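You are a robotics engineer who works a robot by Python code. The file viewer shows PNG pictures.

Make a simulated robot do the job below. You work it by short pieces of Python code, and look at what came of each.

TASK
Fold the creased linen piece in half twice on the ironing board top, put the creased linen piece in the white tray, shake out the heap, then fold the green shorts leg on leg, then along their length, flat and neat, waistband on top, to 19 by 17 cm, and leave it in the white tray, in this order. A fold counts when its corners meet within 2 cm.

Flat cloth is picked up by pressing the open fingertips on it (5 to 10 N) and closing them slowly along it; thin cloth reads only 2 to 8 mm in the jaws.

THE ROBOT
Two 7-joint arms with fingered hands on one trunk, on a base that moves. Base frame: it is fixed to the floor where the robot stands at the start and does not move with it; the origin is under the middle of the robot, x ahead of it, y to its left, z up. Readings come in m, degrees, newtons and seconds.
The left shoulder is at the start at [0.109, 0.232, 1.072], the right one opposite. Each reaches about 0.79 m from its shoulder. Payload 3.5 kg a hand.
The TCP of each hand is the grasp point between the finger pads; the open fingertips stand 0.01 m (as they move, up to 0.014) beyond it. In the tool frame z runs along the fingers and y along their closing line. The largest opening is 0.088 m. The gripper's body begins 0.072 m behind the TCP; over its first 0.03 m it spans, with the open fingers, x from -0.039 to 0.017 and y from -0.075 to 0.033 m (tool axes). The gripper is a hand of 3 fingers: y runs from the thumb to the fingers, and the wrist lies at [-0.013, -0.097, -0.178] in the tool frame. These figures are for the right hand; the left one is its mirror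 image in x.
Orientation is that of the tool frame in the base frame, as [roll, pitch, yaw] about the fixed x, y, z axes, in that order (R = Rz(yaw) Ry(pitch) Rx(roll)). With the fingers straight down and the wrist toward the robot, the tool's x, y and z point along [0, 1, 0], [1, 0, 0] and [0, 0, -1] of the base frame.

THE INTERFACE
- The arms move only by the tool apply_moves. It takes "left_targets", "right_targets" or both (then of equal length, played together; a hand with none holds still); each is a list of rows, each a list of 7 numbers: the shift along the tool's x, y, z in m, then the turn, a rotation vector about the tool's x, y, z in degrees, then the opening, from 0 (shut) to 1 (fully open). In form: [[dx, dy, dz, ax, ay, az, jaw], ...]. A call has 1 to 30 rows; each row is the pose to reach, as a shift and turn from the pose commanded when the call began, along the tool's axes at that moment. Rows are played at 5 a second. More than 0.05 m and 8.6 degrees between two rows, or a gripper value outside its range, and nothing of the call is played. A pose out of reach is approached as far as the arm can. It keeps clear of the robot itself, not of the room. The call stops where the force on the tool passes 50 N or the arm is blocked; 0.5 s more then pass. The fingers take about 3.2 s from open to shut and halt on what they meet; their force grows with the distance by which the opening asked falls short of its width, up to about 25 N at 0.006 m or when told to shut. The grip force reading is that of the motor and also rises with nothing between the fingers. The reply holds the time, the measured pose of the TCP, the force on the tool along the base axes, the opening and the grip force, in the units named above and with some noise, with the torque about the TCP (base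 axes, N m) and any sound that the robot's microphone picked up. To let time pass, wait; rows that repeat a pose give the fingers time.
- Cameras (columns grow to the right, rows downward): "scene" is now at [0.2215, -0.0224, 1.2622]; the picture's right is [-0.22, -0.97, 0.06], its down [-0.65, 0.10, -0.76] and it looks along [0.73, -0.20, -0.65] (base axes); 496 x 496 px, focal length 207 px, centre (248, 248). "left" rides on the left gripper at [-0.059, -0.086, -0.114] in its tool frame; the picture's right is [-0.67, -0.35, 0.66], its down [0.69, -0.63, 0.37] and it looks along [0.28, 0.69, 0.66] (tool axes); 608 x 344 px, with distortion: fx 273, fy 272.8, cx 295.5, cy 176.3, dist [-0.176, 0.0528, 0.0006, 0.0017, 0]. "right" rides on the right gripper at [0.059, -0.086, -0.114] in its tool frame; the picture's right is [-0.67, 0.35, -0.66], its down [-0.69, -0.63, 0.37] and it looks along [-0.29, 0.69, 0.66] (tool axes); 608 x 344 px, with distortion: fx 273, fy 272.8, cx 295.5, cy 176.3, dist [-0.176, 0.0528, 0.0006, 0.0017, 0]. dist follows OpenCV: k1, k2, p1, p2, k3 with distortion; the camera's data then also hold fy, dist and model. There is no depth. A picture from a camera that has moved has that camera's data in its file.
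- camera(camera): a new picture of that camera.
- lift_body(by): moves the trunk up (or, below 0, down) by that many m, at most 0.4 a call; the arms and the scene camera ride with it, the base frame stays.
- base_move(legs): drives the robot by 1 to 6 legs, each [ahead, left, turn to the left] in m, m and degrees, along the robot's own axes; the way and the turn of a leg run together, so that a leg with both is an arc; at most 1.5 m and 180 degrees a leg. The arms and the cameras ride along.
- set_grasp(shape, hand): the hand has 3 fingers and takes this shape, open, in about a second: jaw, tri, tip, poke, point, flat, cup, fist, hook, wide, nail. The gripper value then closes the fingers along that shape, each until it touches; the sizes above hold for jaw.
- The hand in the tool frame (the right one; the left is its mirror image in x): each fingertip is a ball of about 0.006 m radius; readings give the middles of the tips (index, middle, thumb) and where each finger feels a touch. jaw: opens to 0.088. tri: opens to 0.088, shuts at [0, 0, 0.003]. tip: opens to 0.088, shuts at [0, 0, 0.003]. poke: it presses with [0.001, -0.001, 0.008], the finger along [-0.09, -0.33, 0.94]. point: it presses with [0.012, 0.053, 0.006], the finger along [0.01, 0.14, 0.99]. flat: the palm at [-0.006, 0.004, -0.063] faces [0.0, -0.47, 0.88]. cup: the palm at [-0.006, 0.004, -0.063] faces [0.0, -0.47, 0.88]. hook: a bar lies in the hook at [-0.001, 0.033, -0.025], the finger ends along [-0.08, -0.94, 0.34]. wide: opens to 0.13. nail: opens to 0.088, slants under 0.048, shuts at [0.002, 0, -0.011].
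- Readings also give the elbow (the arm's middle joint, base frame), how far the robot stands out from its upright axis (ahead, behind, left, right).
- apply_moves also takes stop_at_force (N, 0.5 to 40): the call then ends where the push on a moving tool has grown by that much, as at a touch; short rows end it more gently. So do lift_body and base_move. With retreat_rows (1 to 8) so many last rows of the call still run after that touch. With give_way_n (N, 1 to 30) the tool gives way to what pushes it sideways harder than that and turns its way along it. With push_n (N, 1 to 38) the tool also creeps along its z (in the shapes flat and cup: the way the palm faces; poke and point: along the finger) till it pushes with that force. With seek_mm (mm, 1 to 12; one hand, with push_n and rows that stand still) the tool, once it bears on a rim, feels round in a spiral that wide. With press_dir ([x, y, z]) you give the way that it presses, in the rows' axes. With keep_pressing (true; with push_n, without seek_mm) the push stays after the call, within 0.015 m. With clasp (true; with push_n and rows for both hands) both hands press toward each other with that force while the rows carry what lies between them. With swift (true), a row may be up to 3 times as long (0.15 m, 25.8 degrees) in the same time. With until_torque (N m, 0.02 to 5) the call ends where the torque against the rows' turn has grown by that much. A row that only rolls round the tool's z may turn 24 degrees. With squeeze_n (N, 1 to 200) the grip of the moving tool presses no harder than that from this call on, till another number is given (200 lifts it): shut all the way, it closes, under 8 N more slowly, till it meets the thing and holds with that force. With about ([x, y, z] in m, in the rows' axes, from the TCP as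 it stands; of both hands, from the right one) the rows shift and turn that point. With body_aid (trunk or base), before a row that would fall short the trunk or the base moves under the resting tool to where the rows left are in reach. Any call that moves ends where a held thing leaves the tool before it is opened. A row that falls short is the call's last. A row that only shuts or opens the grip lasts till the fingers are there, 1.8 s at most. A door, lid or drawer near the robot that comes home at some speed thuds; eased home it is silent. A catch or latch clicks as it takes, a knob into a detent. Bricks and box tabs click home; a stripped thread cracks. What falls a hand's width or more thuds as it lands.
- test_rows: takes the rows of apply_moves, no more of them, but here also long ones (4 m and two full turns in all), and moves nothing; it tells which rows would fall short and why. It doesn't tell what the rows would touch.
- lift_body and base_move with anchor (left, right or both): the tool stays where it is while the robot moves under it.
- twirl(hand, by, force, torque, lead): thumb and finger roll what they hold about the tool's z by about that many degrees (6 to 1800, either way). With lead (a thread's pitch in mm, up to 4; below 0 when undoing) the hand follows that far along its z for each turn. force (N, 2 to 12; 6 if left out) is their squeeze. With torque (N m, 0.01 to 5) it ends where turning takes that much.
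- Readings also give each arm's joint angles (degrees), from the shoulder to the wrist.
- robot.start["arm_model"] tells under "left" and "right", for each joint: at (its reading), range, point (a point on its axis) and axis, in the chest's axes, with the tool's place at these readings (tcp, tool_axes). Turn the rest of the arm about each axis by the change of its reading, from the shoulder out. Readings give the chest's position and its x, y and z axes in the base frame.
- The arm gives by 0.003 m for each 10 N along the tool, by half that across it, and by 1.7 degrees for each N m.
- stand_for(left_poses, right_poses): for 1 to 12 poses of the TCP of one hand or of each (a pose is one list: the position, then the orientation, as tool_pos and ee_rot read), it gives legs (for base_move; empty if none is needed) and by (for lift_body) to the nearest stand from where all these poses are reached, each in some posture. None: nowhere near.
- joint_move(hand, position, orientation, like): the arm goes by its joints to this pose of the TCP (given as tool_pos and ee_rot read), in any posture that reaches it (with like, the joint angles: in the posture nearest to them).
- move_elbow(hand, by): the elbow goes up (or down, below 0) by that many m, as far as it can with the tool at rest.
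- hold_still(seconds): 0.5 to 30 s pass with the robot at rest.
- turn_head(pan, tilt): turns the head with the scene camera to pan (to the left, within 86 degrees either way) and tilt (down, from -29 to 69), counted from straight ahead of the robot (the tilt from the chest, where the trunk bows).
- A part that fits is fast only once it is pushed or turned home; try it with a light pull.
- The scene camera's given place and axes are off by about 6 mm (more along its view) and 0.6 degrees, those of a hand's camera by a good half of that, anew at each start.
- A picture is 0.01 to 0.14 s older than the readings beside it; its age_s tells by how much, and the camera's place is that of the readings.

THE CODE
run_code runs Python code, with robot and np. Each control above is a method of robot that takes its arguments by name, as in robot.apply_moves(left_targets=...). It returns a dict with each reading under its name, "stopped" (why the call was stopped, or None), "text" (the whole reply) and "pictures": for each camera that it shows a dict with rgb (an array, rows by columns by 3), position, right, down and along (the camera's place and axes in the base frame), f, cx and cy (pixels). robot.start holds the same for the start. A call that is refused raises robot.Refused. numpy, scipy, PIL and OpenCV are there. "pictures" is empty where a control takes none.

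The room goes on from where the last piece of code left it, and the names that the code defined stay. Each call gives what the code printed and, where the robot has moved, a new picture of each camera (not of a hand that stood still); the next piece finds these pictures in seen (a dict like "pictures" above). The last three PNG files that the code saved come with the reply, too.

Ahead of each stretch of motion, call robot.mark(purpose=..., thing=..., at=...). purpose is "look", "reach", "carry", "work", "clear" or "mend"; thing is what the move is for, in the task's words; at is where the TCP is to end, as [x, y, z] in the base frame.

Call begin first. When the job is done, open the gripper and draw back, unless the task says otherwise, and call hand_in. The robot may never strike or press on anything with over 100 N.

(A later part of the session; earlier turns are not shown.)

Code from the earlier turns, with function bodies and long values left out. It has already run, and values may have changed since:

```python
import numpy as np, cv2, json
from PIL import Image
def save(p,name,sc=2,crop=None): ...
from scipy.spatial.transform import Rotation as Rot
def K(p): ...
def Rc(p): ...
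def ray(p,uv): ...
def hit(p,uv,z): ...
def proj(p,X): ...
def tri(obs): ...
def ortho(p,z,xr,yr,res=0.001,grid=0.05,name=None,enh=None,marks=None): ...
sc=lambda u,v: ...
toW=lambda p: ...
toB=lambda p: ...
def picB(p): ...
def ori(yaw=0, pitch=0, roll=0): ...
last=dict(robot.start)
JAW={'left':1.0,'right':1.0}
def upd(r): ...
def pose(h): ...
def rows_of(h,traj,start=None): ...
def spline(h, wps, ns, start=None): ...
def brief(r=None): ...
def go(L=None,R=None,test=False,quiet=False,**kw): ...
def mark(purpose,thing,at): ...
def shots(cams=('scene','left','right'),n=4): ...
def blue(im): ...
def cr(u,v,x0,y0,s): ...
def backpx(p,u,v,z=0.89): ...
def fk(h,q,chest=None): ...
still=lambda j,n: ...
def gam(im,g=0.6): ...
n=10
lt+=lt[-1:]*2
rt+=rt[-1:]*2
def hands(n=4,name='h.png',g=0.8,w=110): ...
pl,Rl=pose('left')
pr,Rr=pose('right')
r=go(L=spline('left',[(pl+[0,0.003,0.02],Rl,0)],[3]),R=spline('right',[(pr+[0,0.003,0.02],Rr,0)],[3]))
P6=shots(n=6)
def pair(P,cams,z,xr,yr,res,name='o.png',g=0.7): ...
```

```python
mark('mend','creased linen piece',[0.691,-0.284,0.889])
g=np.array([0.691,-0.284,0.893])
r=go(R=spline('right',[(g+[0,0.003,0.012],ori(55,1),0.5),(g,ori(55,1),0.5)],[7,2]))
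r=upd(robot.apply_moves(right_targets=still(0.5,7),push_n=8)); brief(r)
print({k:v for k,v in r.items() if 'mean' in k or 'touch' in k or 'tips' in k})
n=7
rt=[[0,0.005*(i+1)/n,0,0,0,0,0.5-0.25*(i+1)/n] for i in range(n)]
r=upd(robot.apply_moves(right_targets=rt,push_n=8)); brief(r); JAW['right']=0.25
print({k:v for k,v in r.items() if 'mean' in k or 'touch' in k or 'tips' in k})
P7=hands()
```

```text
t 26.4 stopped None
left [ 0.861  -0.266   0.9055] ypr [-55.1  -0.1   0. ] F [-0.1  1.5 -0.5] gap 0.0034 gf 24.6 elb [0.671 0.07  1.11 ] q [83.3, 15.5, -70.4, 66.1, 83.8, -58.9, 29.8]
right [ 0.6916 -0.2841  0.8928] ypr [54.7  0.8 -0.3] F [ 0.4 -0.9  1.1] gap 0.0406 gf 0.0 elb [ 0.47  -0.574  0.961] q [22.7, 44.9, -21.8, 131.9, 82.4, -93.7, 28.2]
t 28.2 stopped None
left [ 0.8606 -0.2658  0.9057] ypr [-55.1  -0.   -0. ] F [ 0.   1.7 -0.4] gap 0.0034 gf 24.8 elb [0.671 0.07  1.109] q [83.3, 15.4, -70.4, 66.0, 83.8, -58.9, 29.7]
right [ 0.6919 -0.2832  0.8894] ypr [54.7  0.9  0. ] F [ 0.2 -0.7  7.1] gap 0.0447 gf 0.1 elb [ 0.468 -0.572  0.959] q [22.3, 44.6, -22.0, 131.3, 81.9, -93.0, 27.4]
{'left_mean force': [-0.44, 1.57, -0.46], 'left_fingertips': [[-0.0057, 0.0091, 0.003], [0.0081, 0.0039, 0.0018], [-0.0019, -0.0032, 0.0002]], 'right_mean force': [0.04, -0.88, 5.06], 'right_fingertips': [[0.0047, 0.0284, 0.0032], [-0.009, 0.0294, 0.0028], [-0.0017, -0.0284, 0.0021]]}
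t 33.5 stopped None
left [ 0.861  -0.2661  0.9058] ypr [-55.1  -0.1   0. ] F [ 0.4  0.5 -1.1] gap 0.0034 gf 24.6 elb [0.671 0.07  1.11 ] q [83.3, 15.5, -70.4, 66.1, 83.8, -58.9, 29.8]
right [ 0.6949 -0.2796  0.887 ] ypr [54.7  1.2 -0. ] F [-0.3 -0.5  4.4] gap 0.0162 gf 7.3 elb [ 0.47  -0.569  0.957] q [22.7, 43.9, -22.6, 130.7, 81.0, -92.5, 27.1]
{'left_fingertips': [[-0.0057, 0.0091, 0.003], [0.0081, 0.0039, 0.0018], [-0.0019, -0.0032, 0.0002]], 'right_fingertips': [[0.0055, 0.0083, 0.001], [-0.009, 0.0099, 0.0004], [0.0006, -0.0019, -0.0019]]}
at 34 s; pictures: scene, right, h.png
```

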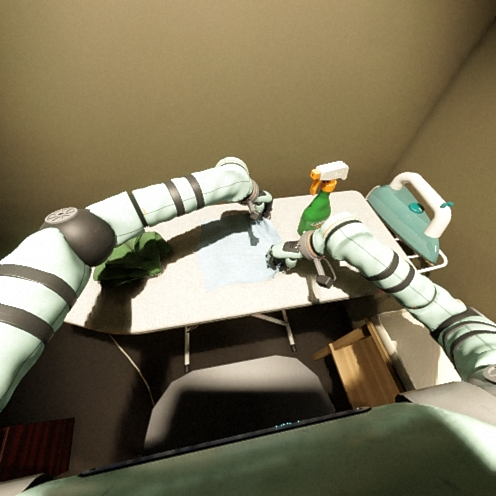

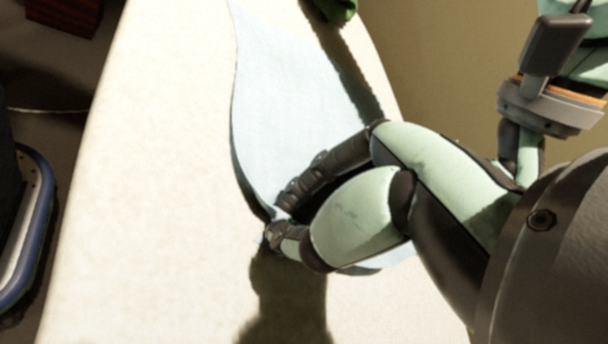

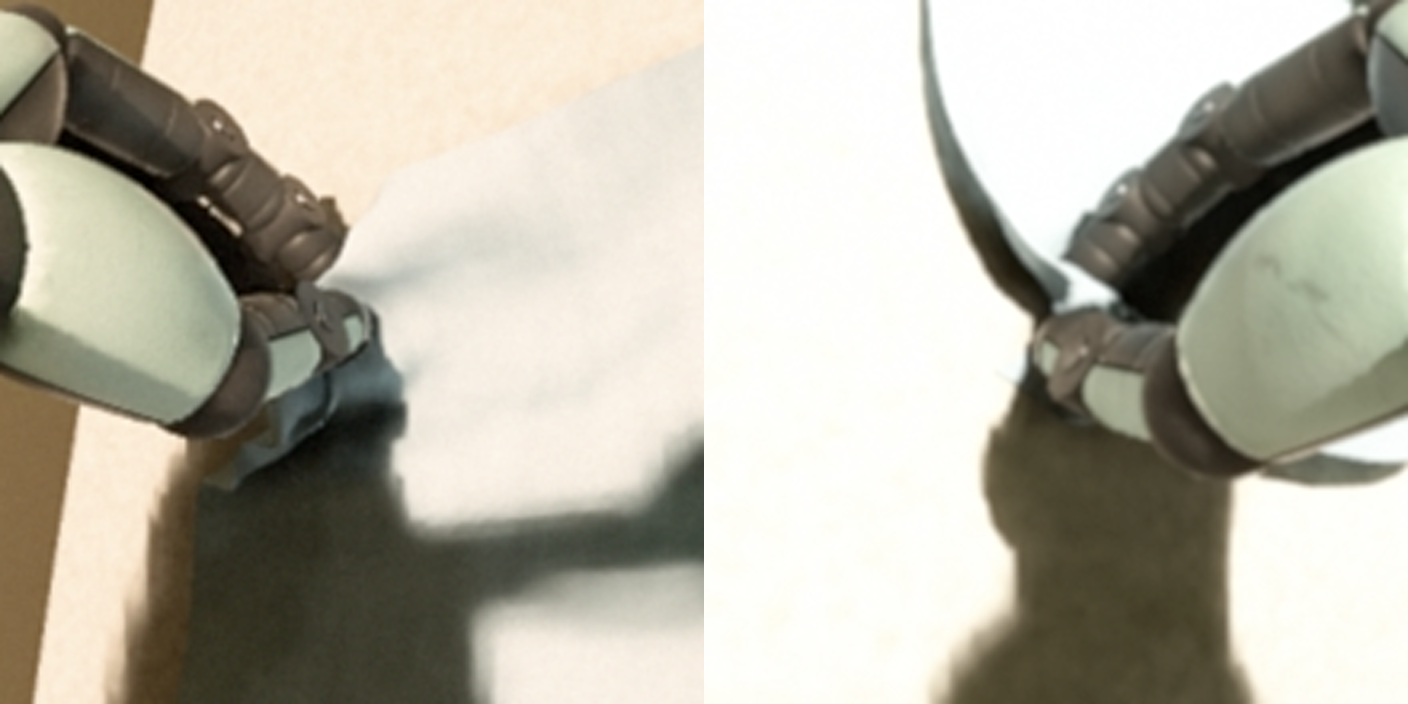

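```python
mark('work','creased linen piece',[0.695,-0.205,0.945])
r=upd(robot.apply_moves(right_targets=still(0.0,3),push_n=4)); brief(r); JAW['right']=0
lean=lambda a:Rot.from_euler('x',-a,degrees=True).as_matrix()
tl=spline('left',[([0.861,-0.263,0.912],ori(-55),0),([0.863,-0.24,0.938],lean(5)@ori(-55),0),([0.864,-0.20,0.948],lean(12)@ori(-55),0)],[3,3,3])
tr=spline('right',[([0.695,-0.272,0.912],ori(55),0),([0.695,-0.247,0.938],lean(5)@ori(55),0),([0.695,-0.205,0.948],lean(12)@ori(55),0)],[3,3,3])
r=go(L=tl,R=tr)
P8=hands()
P8=shots(n=4)
save(P8['scene'],'s.png',6,(160,150,350,320))
```

```text
t 35.4 stopped None
left [ 0.8611 -0.2662  0.9055] ypr [-55.1  -0.1   0. ] F [ 0.8  1.1 -0.8] gap 0.0034 gf 24.9 elb [0.671 0.07  1.11 ] q [83.3, 15.4, -70.4, 66.1, 83.8, -58.9, 29.8]
right [ 0.695  -0.2793  0.8874] ypr [54.7  1.2 -0. ] F [ 2.  -0.4  4.9] gap 0.0076 gf 25.5 elb [ 0.471 -0.57   0.957] q [22.7, 43.9, -22.6, 130.7, 81.0, -92.5, 27.2]
t 38.0 stopped None
left [ 0.8636 -0.1991  0.9483] ypr [-54.2   9.9  -7. ] F [-0.2  0.6 -1. ] gap 0.0034 gf 24.4 elb [0.661 0.167 1.102] q [76.0, 32.3, -62.9, 83.7, 86.7, -52.6, 25.7]
right [ 0.6946 -0.2045  0.9468] ypr [54.3 -9.8 -7.1] F [ 0.5 -0.1 -0.8] gap 0.003 gf 25.1 elb [ 0.602 -0.511  1.026] q [54.1, 39.2, -43.7, 130.0, 91.0, -116.1, 62.9]
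at 38 s; pictures: scene, right, left, h.png, s.png
```

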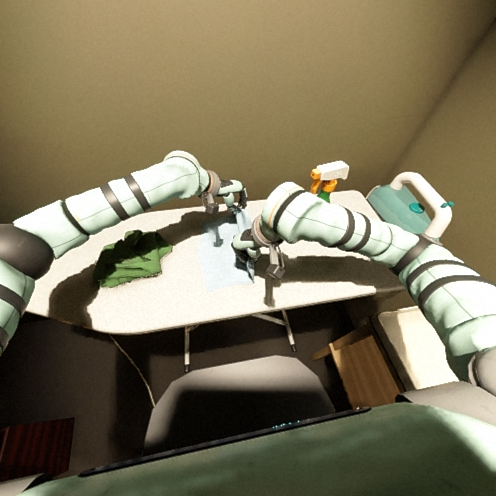

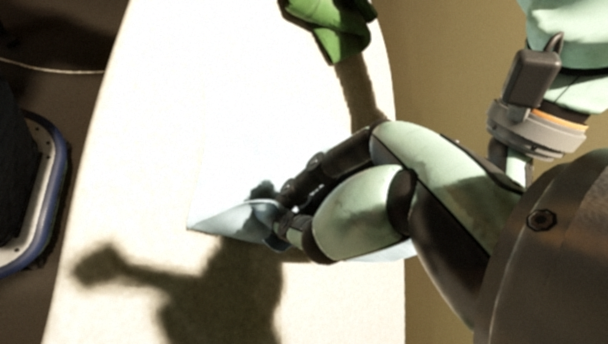

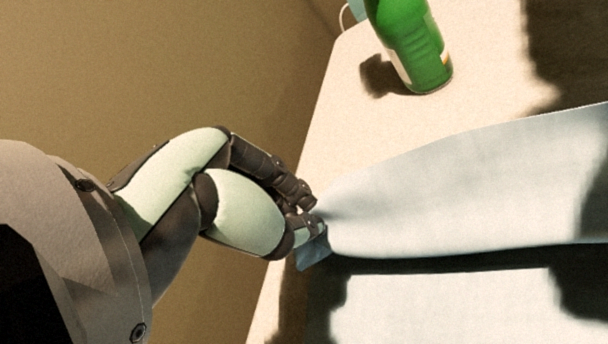

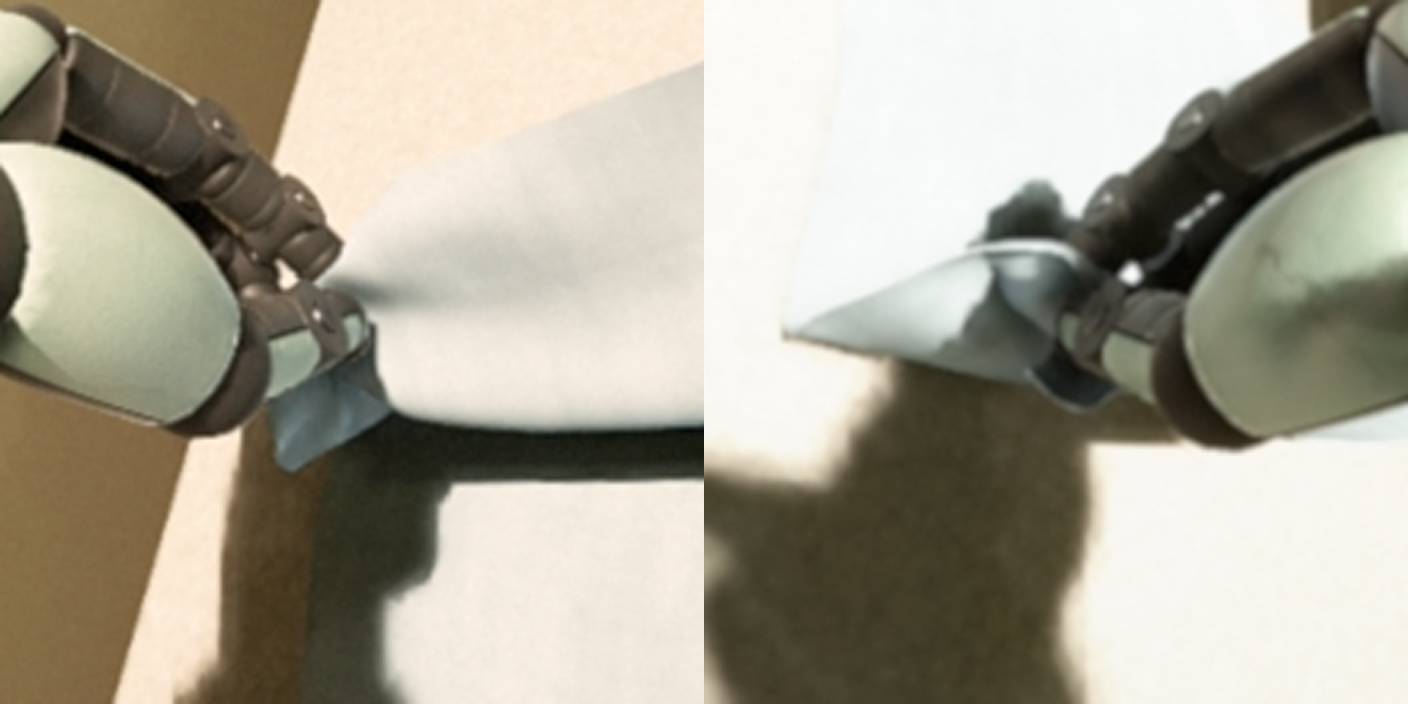

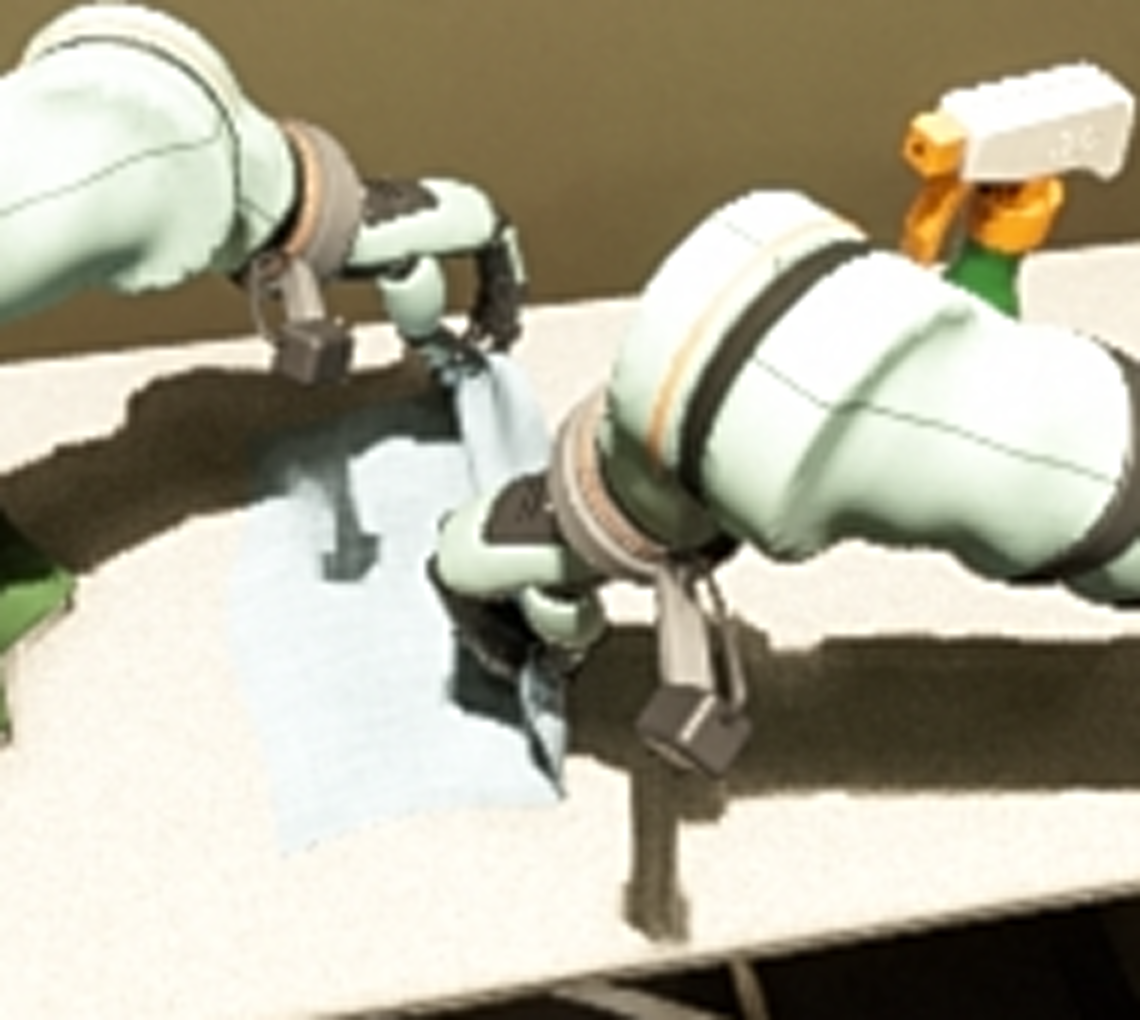

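```python
pair(P8,('scene','left','right'),0.88,(0.58,0.94),(-0.40,-0.02),0.0008)
tl=spline('left',[([0.863,-0.158,0.934],lean(28)@ori(-62),0),([0.863,-0.122,0.899],lean(42)@ori(-70),0)],[4,5])
tr=spline('right',[([0.696,-0.167,0.934],lean(28)@ori(62),0),([0.696,-0.133,0.899],lean(42)@ori(70),0)],[4,5])
r=go(L=tl,R=tr,test=True)
for h,t in(('left',tl),('right',tr)):
    p,R,_=t[-1]; s=1 if h=='right' else -1
    print(h,'wrist',p+R@[-0.013*s,-0.097,-0.178],'cam',p+R@[0.059*s,-0.086,-0.114],'knuckle',p+R@[0,0.045,-0.07])
```

```text
every row is in reach
left fingertips at the last pose, as now bent (base frame): [[0.868, 0.072, 0.903], [0.877, 0.083, 0.898], [0.865, 0.083, 0.897]]
right fingertips at the last pose, as now bent (base frame): [[0.703, 0.036, 0.89], [0.718, 0.036, 0.895], [0.708, 0.033, 0.898]]
left wrist [0.84204005 0.06814725 0.96731327] cam [ 7.78144403e-01 -6.58987412e-04  9.43146193e-01] knuckle [ 0.87839091 -0.1065856   0.97931511]
right wrist [ 0.67504005 -0.08493676  1.09524629] cam [ 0.6111444  -0.10177923  1.02429083] knuckle [ 0.71139091 -0.05473611  0.92272517]
at 38 s; pictures: scene, o.png
```

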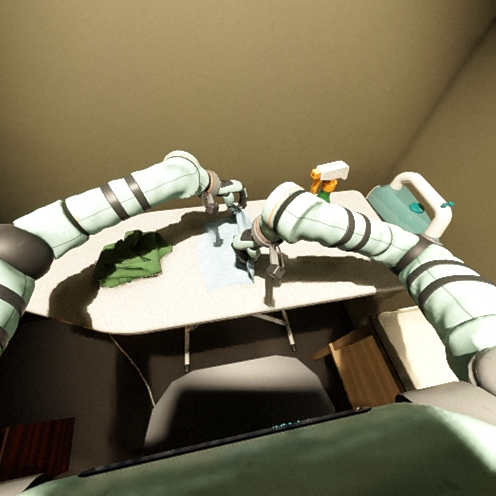

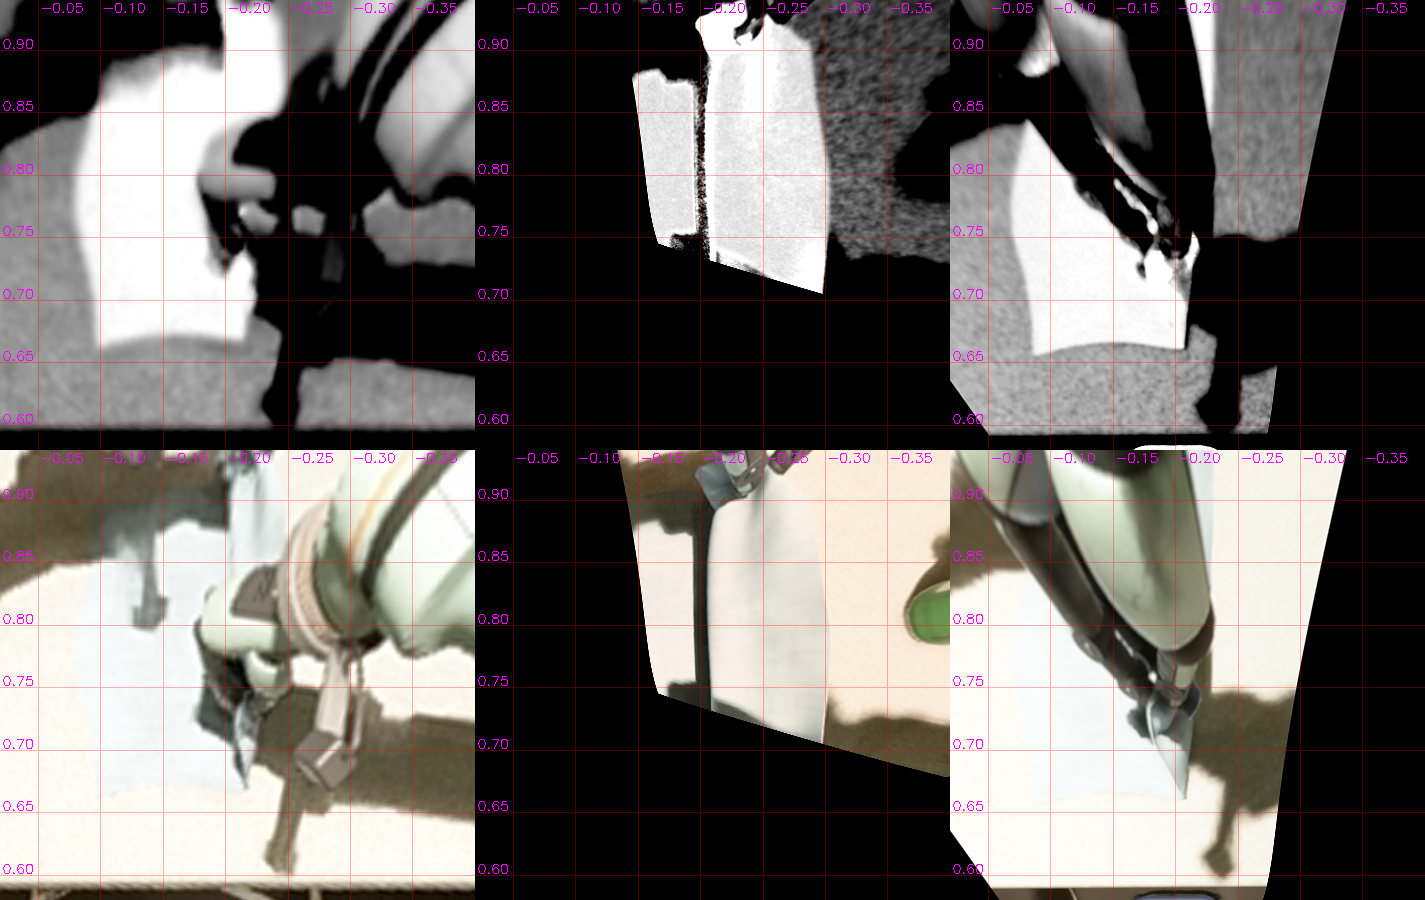

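```python
mark('work','creased linen piece',[0.691,-0.142,0.899])
tl=spline('left',[([0.859,-0.163,0.934],lean(24)@ori(-62),0),([0.856,-0.131,0.899],lean(34)@ori(-70),0)],[4,5])
tr=spline('right',[([0.693,-0.172,0.934],lean(28)@ori(62),0),([0.691,-0.141,0.899],lean(42)@ori(70),0)],[4,5])
r=go(L=tl,R=tr)
P9=hands()
P9=shots(n=4)
save(P9['scene'],'s.png',6,(130,150,320,320))
```

```text
t 41.1 stopped None
left [ 0.8572 -0.1318  0.8981] ypr [-66.   31.6 -13. ] F [-0.9  1.4 -1.3] gap 0.0036 gf 25.0 elb [0.596 0.21  0.998] q [50.8, 32.7, -41.4, 77.3, 121.5, -51.0, -37.1]
right [ 0.6915 -0.1411  0.898 ] ypr [ 64.1 -39.2 -17.1] F [ 1.9 -0.1 -0.9] gap 0.0029 gf 24.9 elb [ 0.66  -0.379  1.069] q [74.3, 19.0, -67.7, 102.8, 106.8, -132.6, 65.9]
at 41 s; pictures: scene, right, left, h.png, s.png
```

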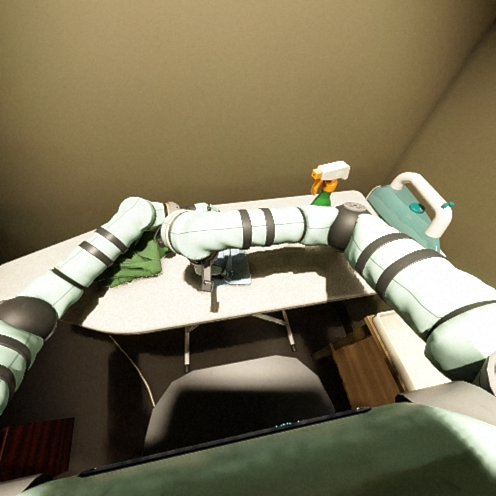

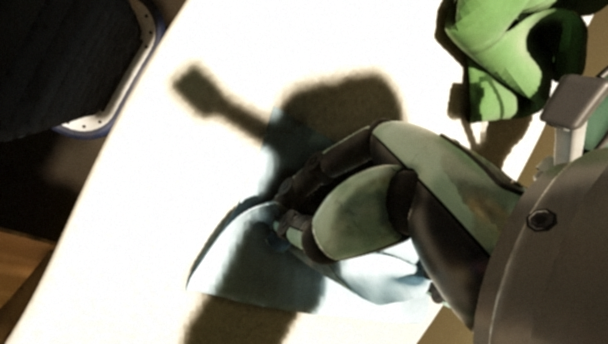

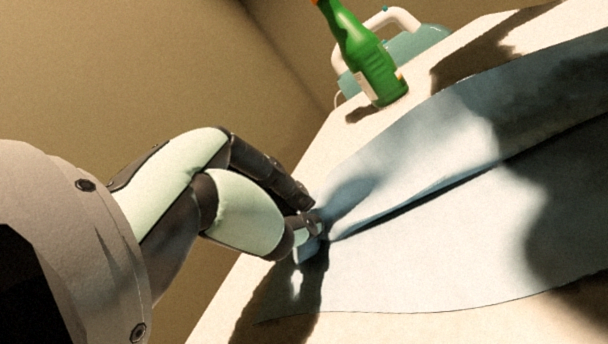

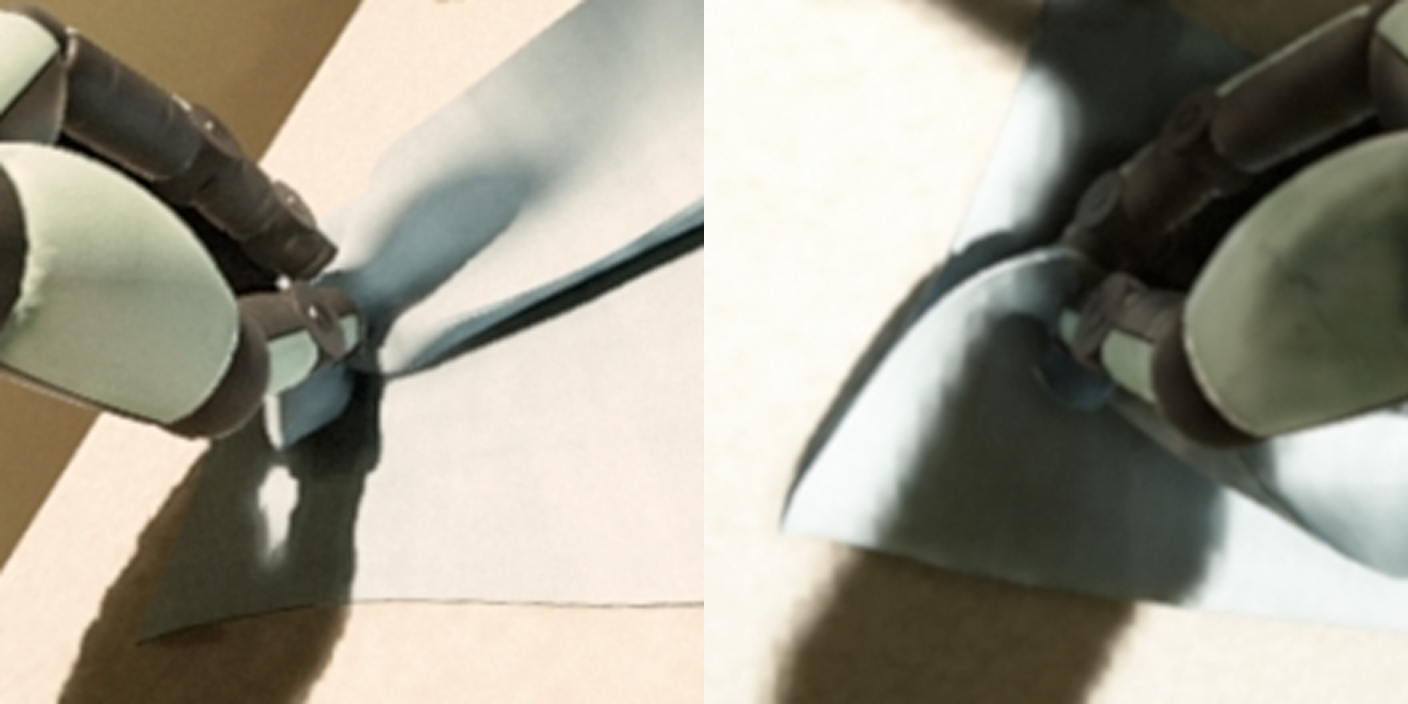

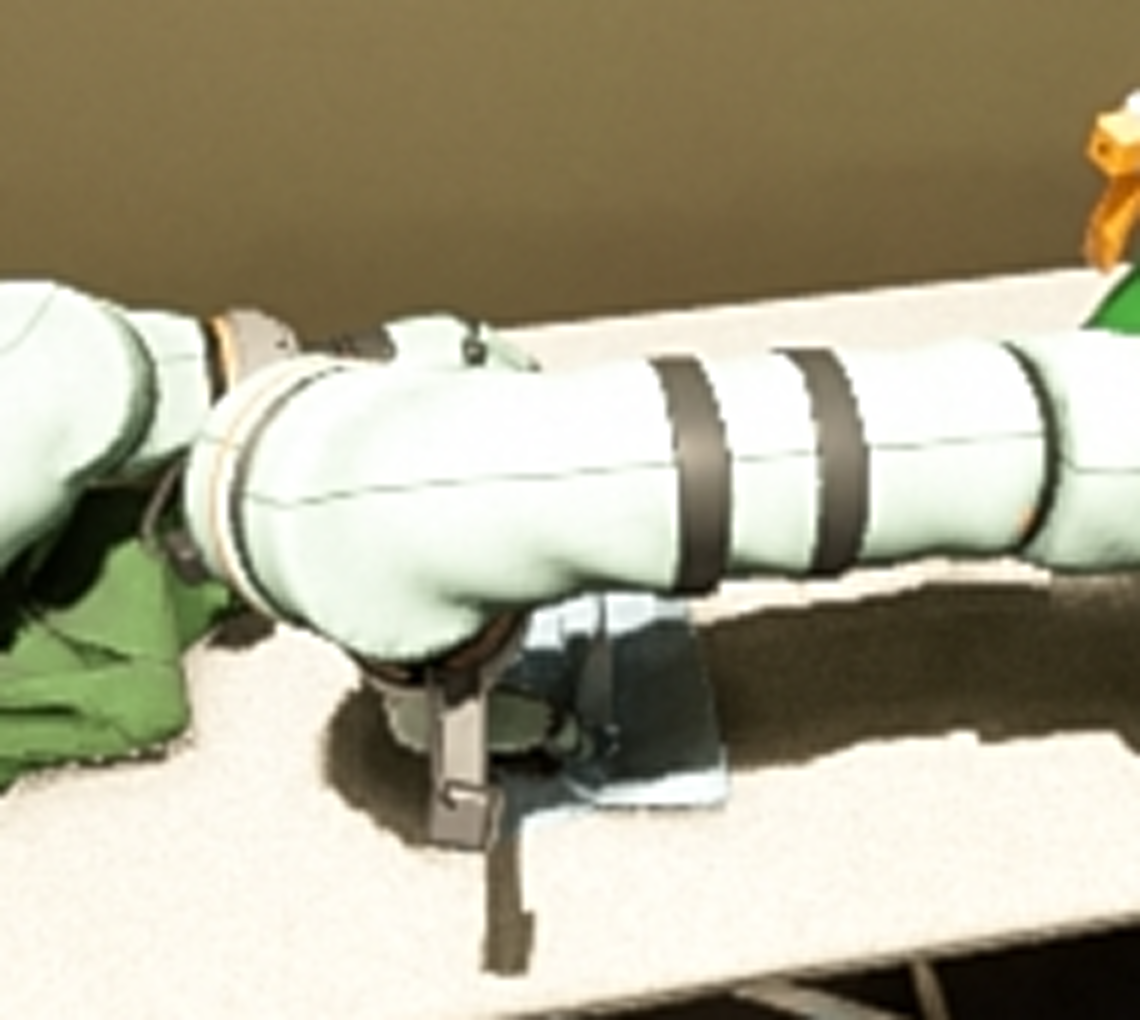

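```python
ims=[ortho(P9[c],0.881,(0.62,0.92),(-0.26,-0.04),res=0.0005,grid=0.02,enh=lambda i:gam(i,0.7)) for c in('scene','left','right')]
Image.fromarray(np.hstack(ims)).save('o.png')
```

```text
at 41 s; pictures: o.png
```

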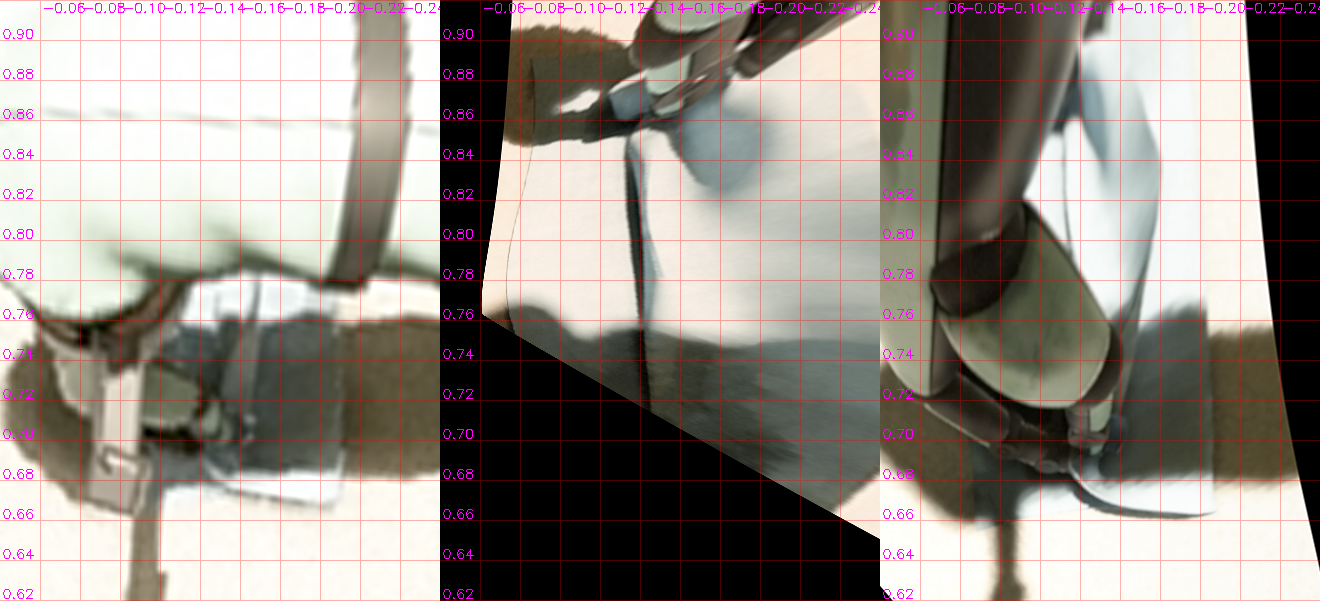

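```python
mark('clear','creased linen piece',[0.66,-0.08,0.96])
tl=spline('left',[([0.859,-0.122,0.903],lean(34)@ori(-70),0.28),([0.872,-0.085,0.912],lean(30)@ori(-70),0.35),([0.88,-0.055,0.965],lean(12)@ori(-60),0.5)],[6,4,4])
tr=spline('right',[([0.689,-0.131,0.904],lean(42)@ori(70),0.28),([0.678,-0.092,0.912],lean(34)@ori(68),0.35),([0.655,-0.085,0.965],lean(10)@ori(55),0.5)],[6,4,4])
r=go(L=tl,R=tr)
P10=shots(n=4)
ims=[ortho(P10[c],0.881,(0.62,0.92),(-0.26,-0.04),res=0.0005,grid=0.02,enh=lambda i:gam(i,0.9)) for c in('scene','left','right')]
Image.fromarray(np.hstack(ims)).save('o.png')
```

```text
t 45.3 stopped None
left [ 0.8799 -0.0552  0.9656] ypr [-59.6  10.4  -5.8] F [-0.6  1.1 -0.6] gap 0.0421 gf 0.1 elb [0.624 0.26  1.11 ] q [68.7, 50.0, -54.7, 86.8, 110.4, -57.4, -2.0]
right [ 0.6538 -0.0855  0.9652] ypr [54.6 -8.2 -5.9] F [-0.5 -0.2  0. ] gap 0.0418 gf 0.1 elb [ 0.648 -0.401  1.044] q [67.5, 21.1, -55.3, 123.8, 89.8, -122.2, 83.1]
at 45 s; pictures: scene, right, left, o.png
```

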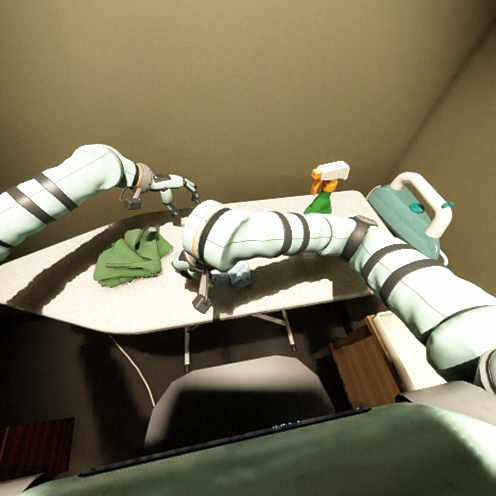

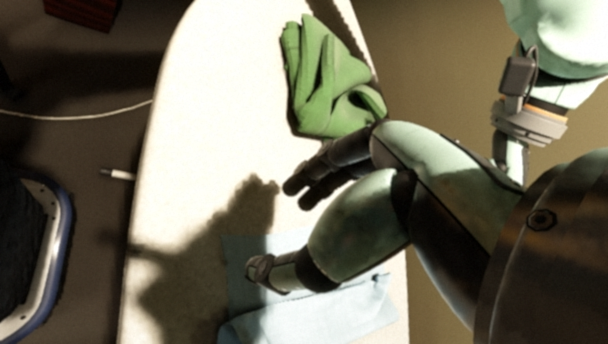

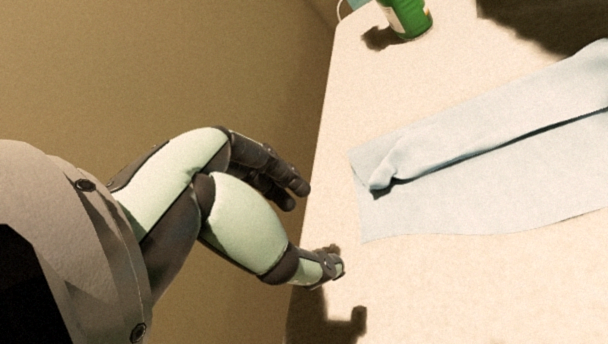

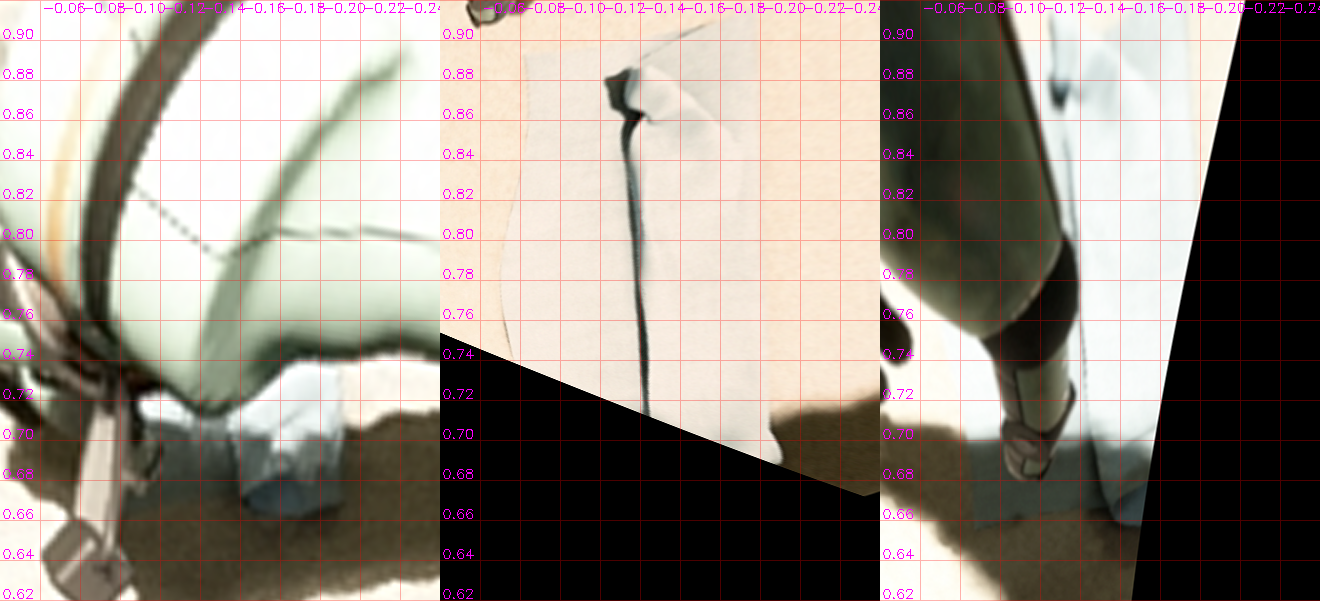

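```python
P10=shots(n=10)
def stretch(im,lo=2,hi=99.5,g=1.0):
    f=im.astype(np.float32); a,b=np.percentile(f,[lo,hi]); return (255*np.clip((f-a)/(b-a),0,1)**g).astype(np.uint8)
save(stretch(P10['left']['rgb'][20:260,320:608],g=2.2),'a.png',5)
save(stretch(P10['right']['rgb'][215:344,200:420],g=1.0),'b.png',6)
save(stretch(P10['scene']['rgb'][245:305,190:270],g=0.8),'c.png',12)
```

```text
at 45 s; pictures: a.png, b.png, c.png
```

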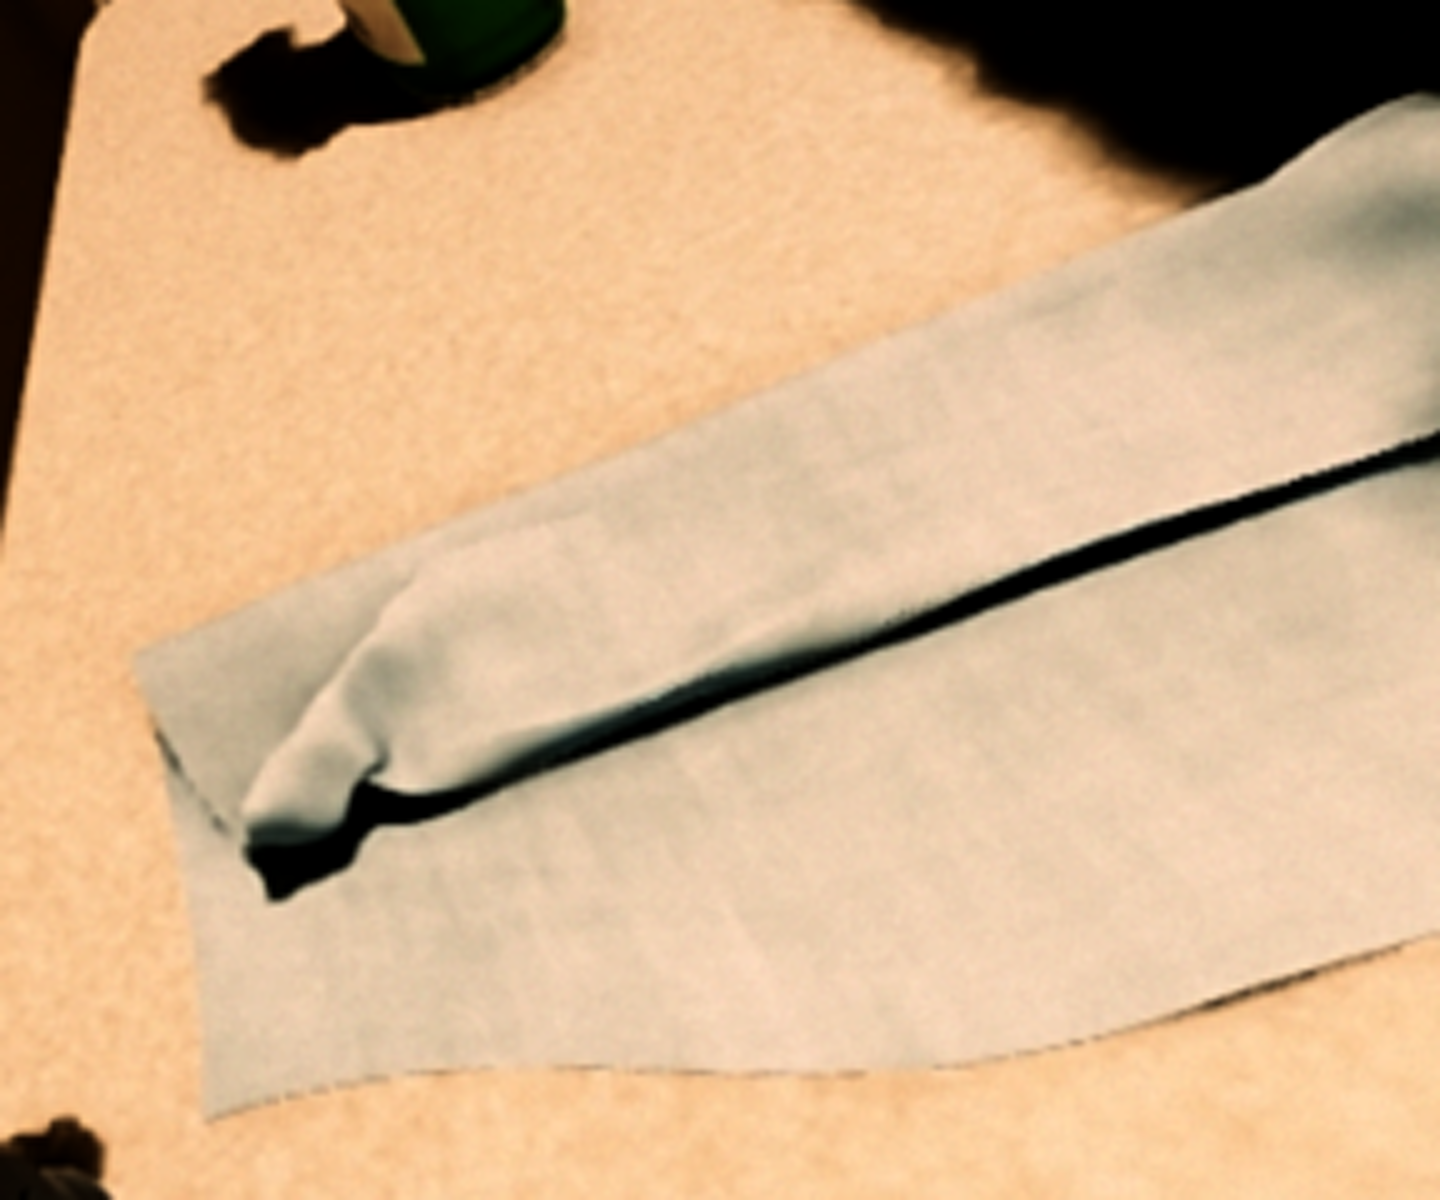

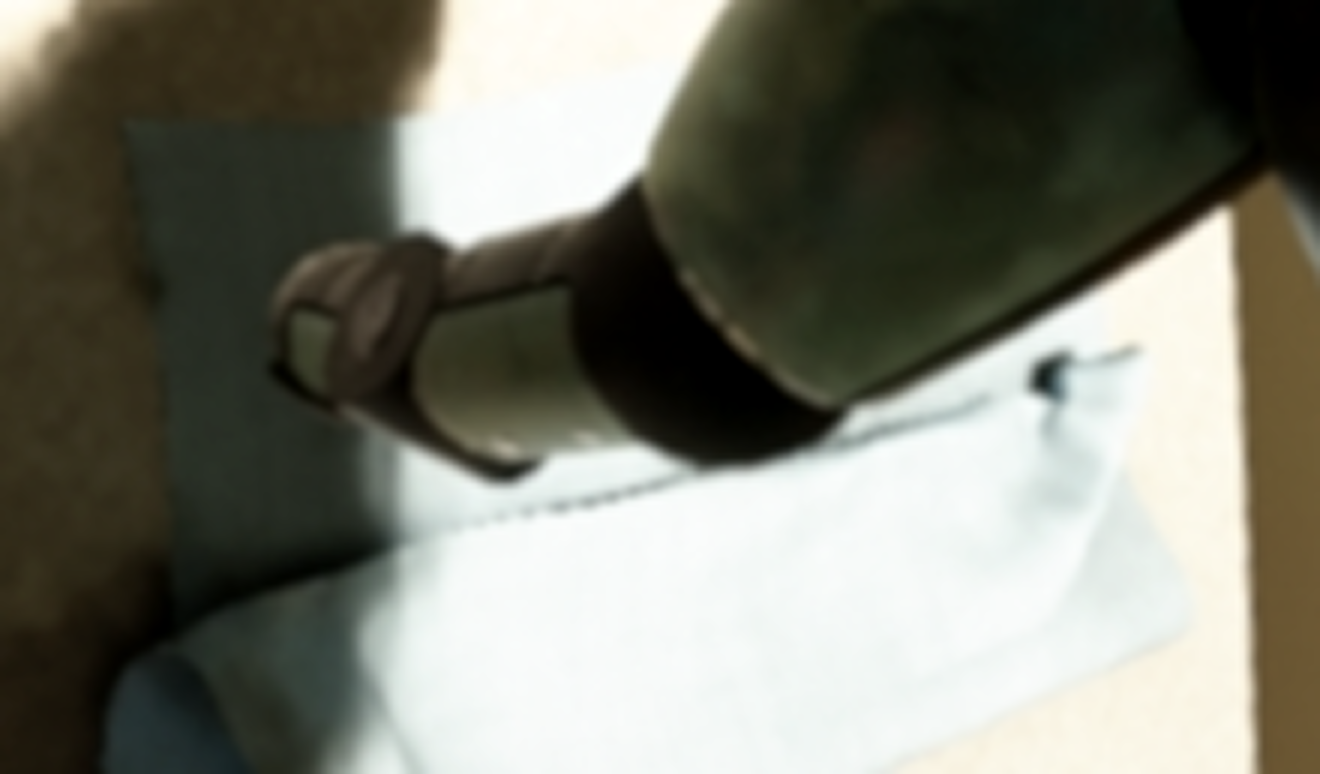

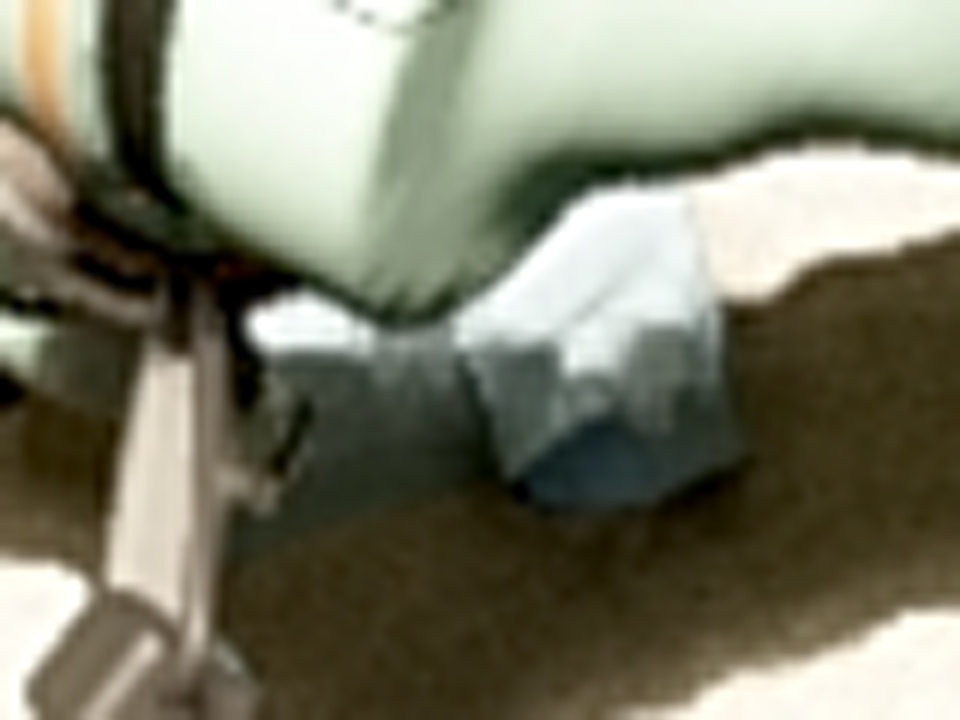

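```python
mark('mend','creased linen piece',[0.8625,-0.093,0.905])
tl=spline('left',[([0.868,-0.08,0.94],ori(-22,1),0.42),([0.8625,-0.092,0.905],ori(-4,1.2),0.4)],[5,3])
tr=spline('right',[([0.678,-0.092,0.94],ori(22,1),0.42),([0.687,-0.095,0.905],ori(4,1.2),0.4)],[5,3])
tl2=spline('left',[([0.8625,-0.092,0.905],ori(-4,1.2),0.4),([0.848,-0.092,0.89],ori(-4,1.2),0),([0.848,-0.14,1.0],ori(-4),0),([0.848,-0.12,1.14],ori(-4),0),([0.848,-0.21,1.0],ori(-4),0)],[8,2,5,5,5])
tr2=spline('right',[([0.687,-0.095,0.905],ori(4,1.2),0.4),([0.703,-0.095,0.89],ori(4,1.2),0),([0.703,-0.14,1.0],ori(4),0),([0.703,-0.12,1.14],ori(4),0),([0.703,-0.21,1.0],ori(4),0)],[8,2,5,5,5])
r=go(L=tl2,R=tr2,test=True)
if 'every row' in r['text']:
    r=go(L=tl,R=tr)
    P11=shots(n=6)
    def tips(h):
        p,R=pose(h); return [p+R@np.array(t) for t in last[h+'_fingertips']]
    a=ortho(P11['left'],0.88,(0.81,0.92),(-0.15,-0.05),res=0.00018,grid=0.01,enh=lambda i:gam(i,0.7),marks=tips('left'))
    b=ortho(P11['right'],0.88,(0.635,0.745),(-0.15,-0.05),res=0.00018,grid=0.01,enh=lambda i:gam(i,0.7),marks=tips('right'))
    n=min(len(a),len(b)); Image.fromarray(np.hstack([a[:n],b[:n]])).save('o.png')
```

```text
every row is in reach
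left fingertips at the last pose, as now bent (base frame): [[0.9, -0.007, 0.997], [0.899, 0.008, 0.997], [0.844, -0.009, 0.997]]
right fingertips at the last pose, as now bent (base frame): [[0.758, -0.027, 0.996], [0.762, -0.04, 0.996], [0.705, -0.049, 0.997]]
t 48.1 stopped None
left [ 0.8617 -0.092   0.9049] ypr [-4.2  1.   0. ] F [ 0.6  0.4 -0.1] gap 0.0352 gf 0.0 elb [0.656 0.194 1.113] q [77.0, 38.4, -72.9, 98.0, 66.3, -88.4, 103.2]
right [ 0.6879 -0.0948  0.9053] ypr [3.9 1.1 0.3] F [-0.1  0.2  0.3] gap 0.0363 gf 0.1 elb [ 0.625 -0.389  1.002] q [60.7, 16.8, -65.4, 119.5, 76.0, -143.4, 141.7]
at 48 s; pictures: scene, right, left, o.png
```

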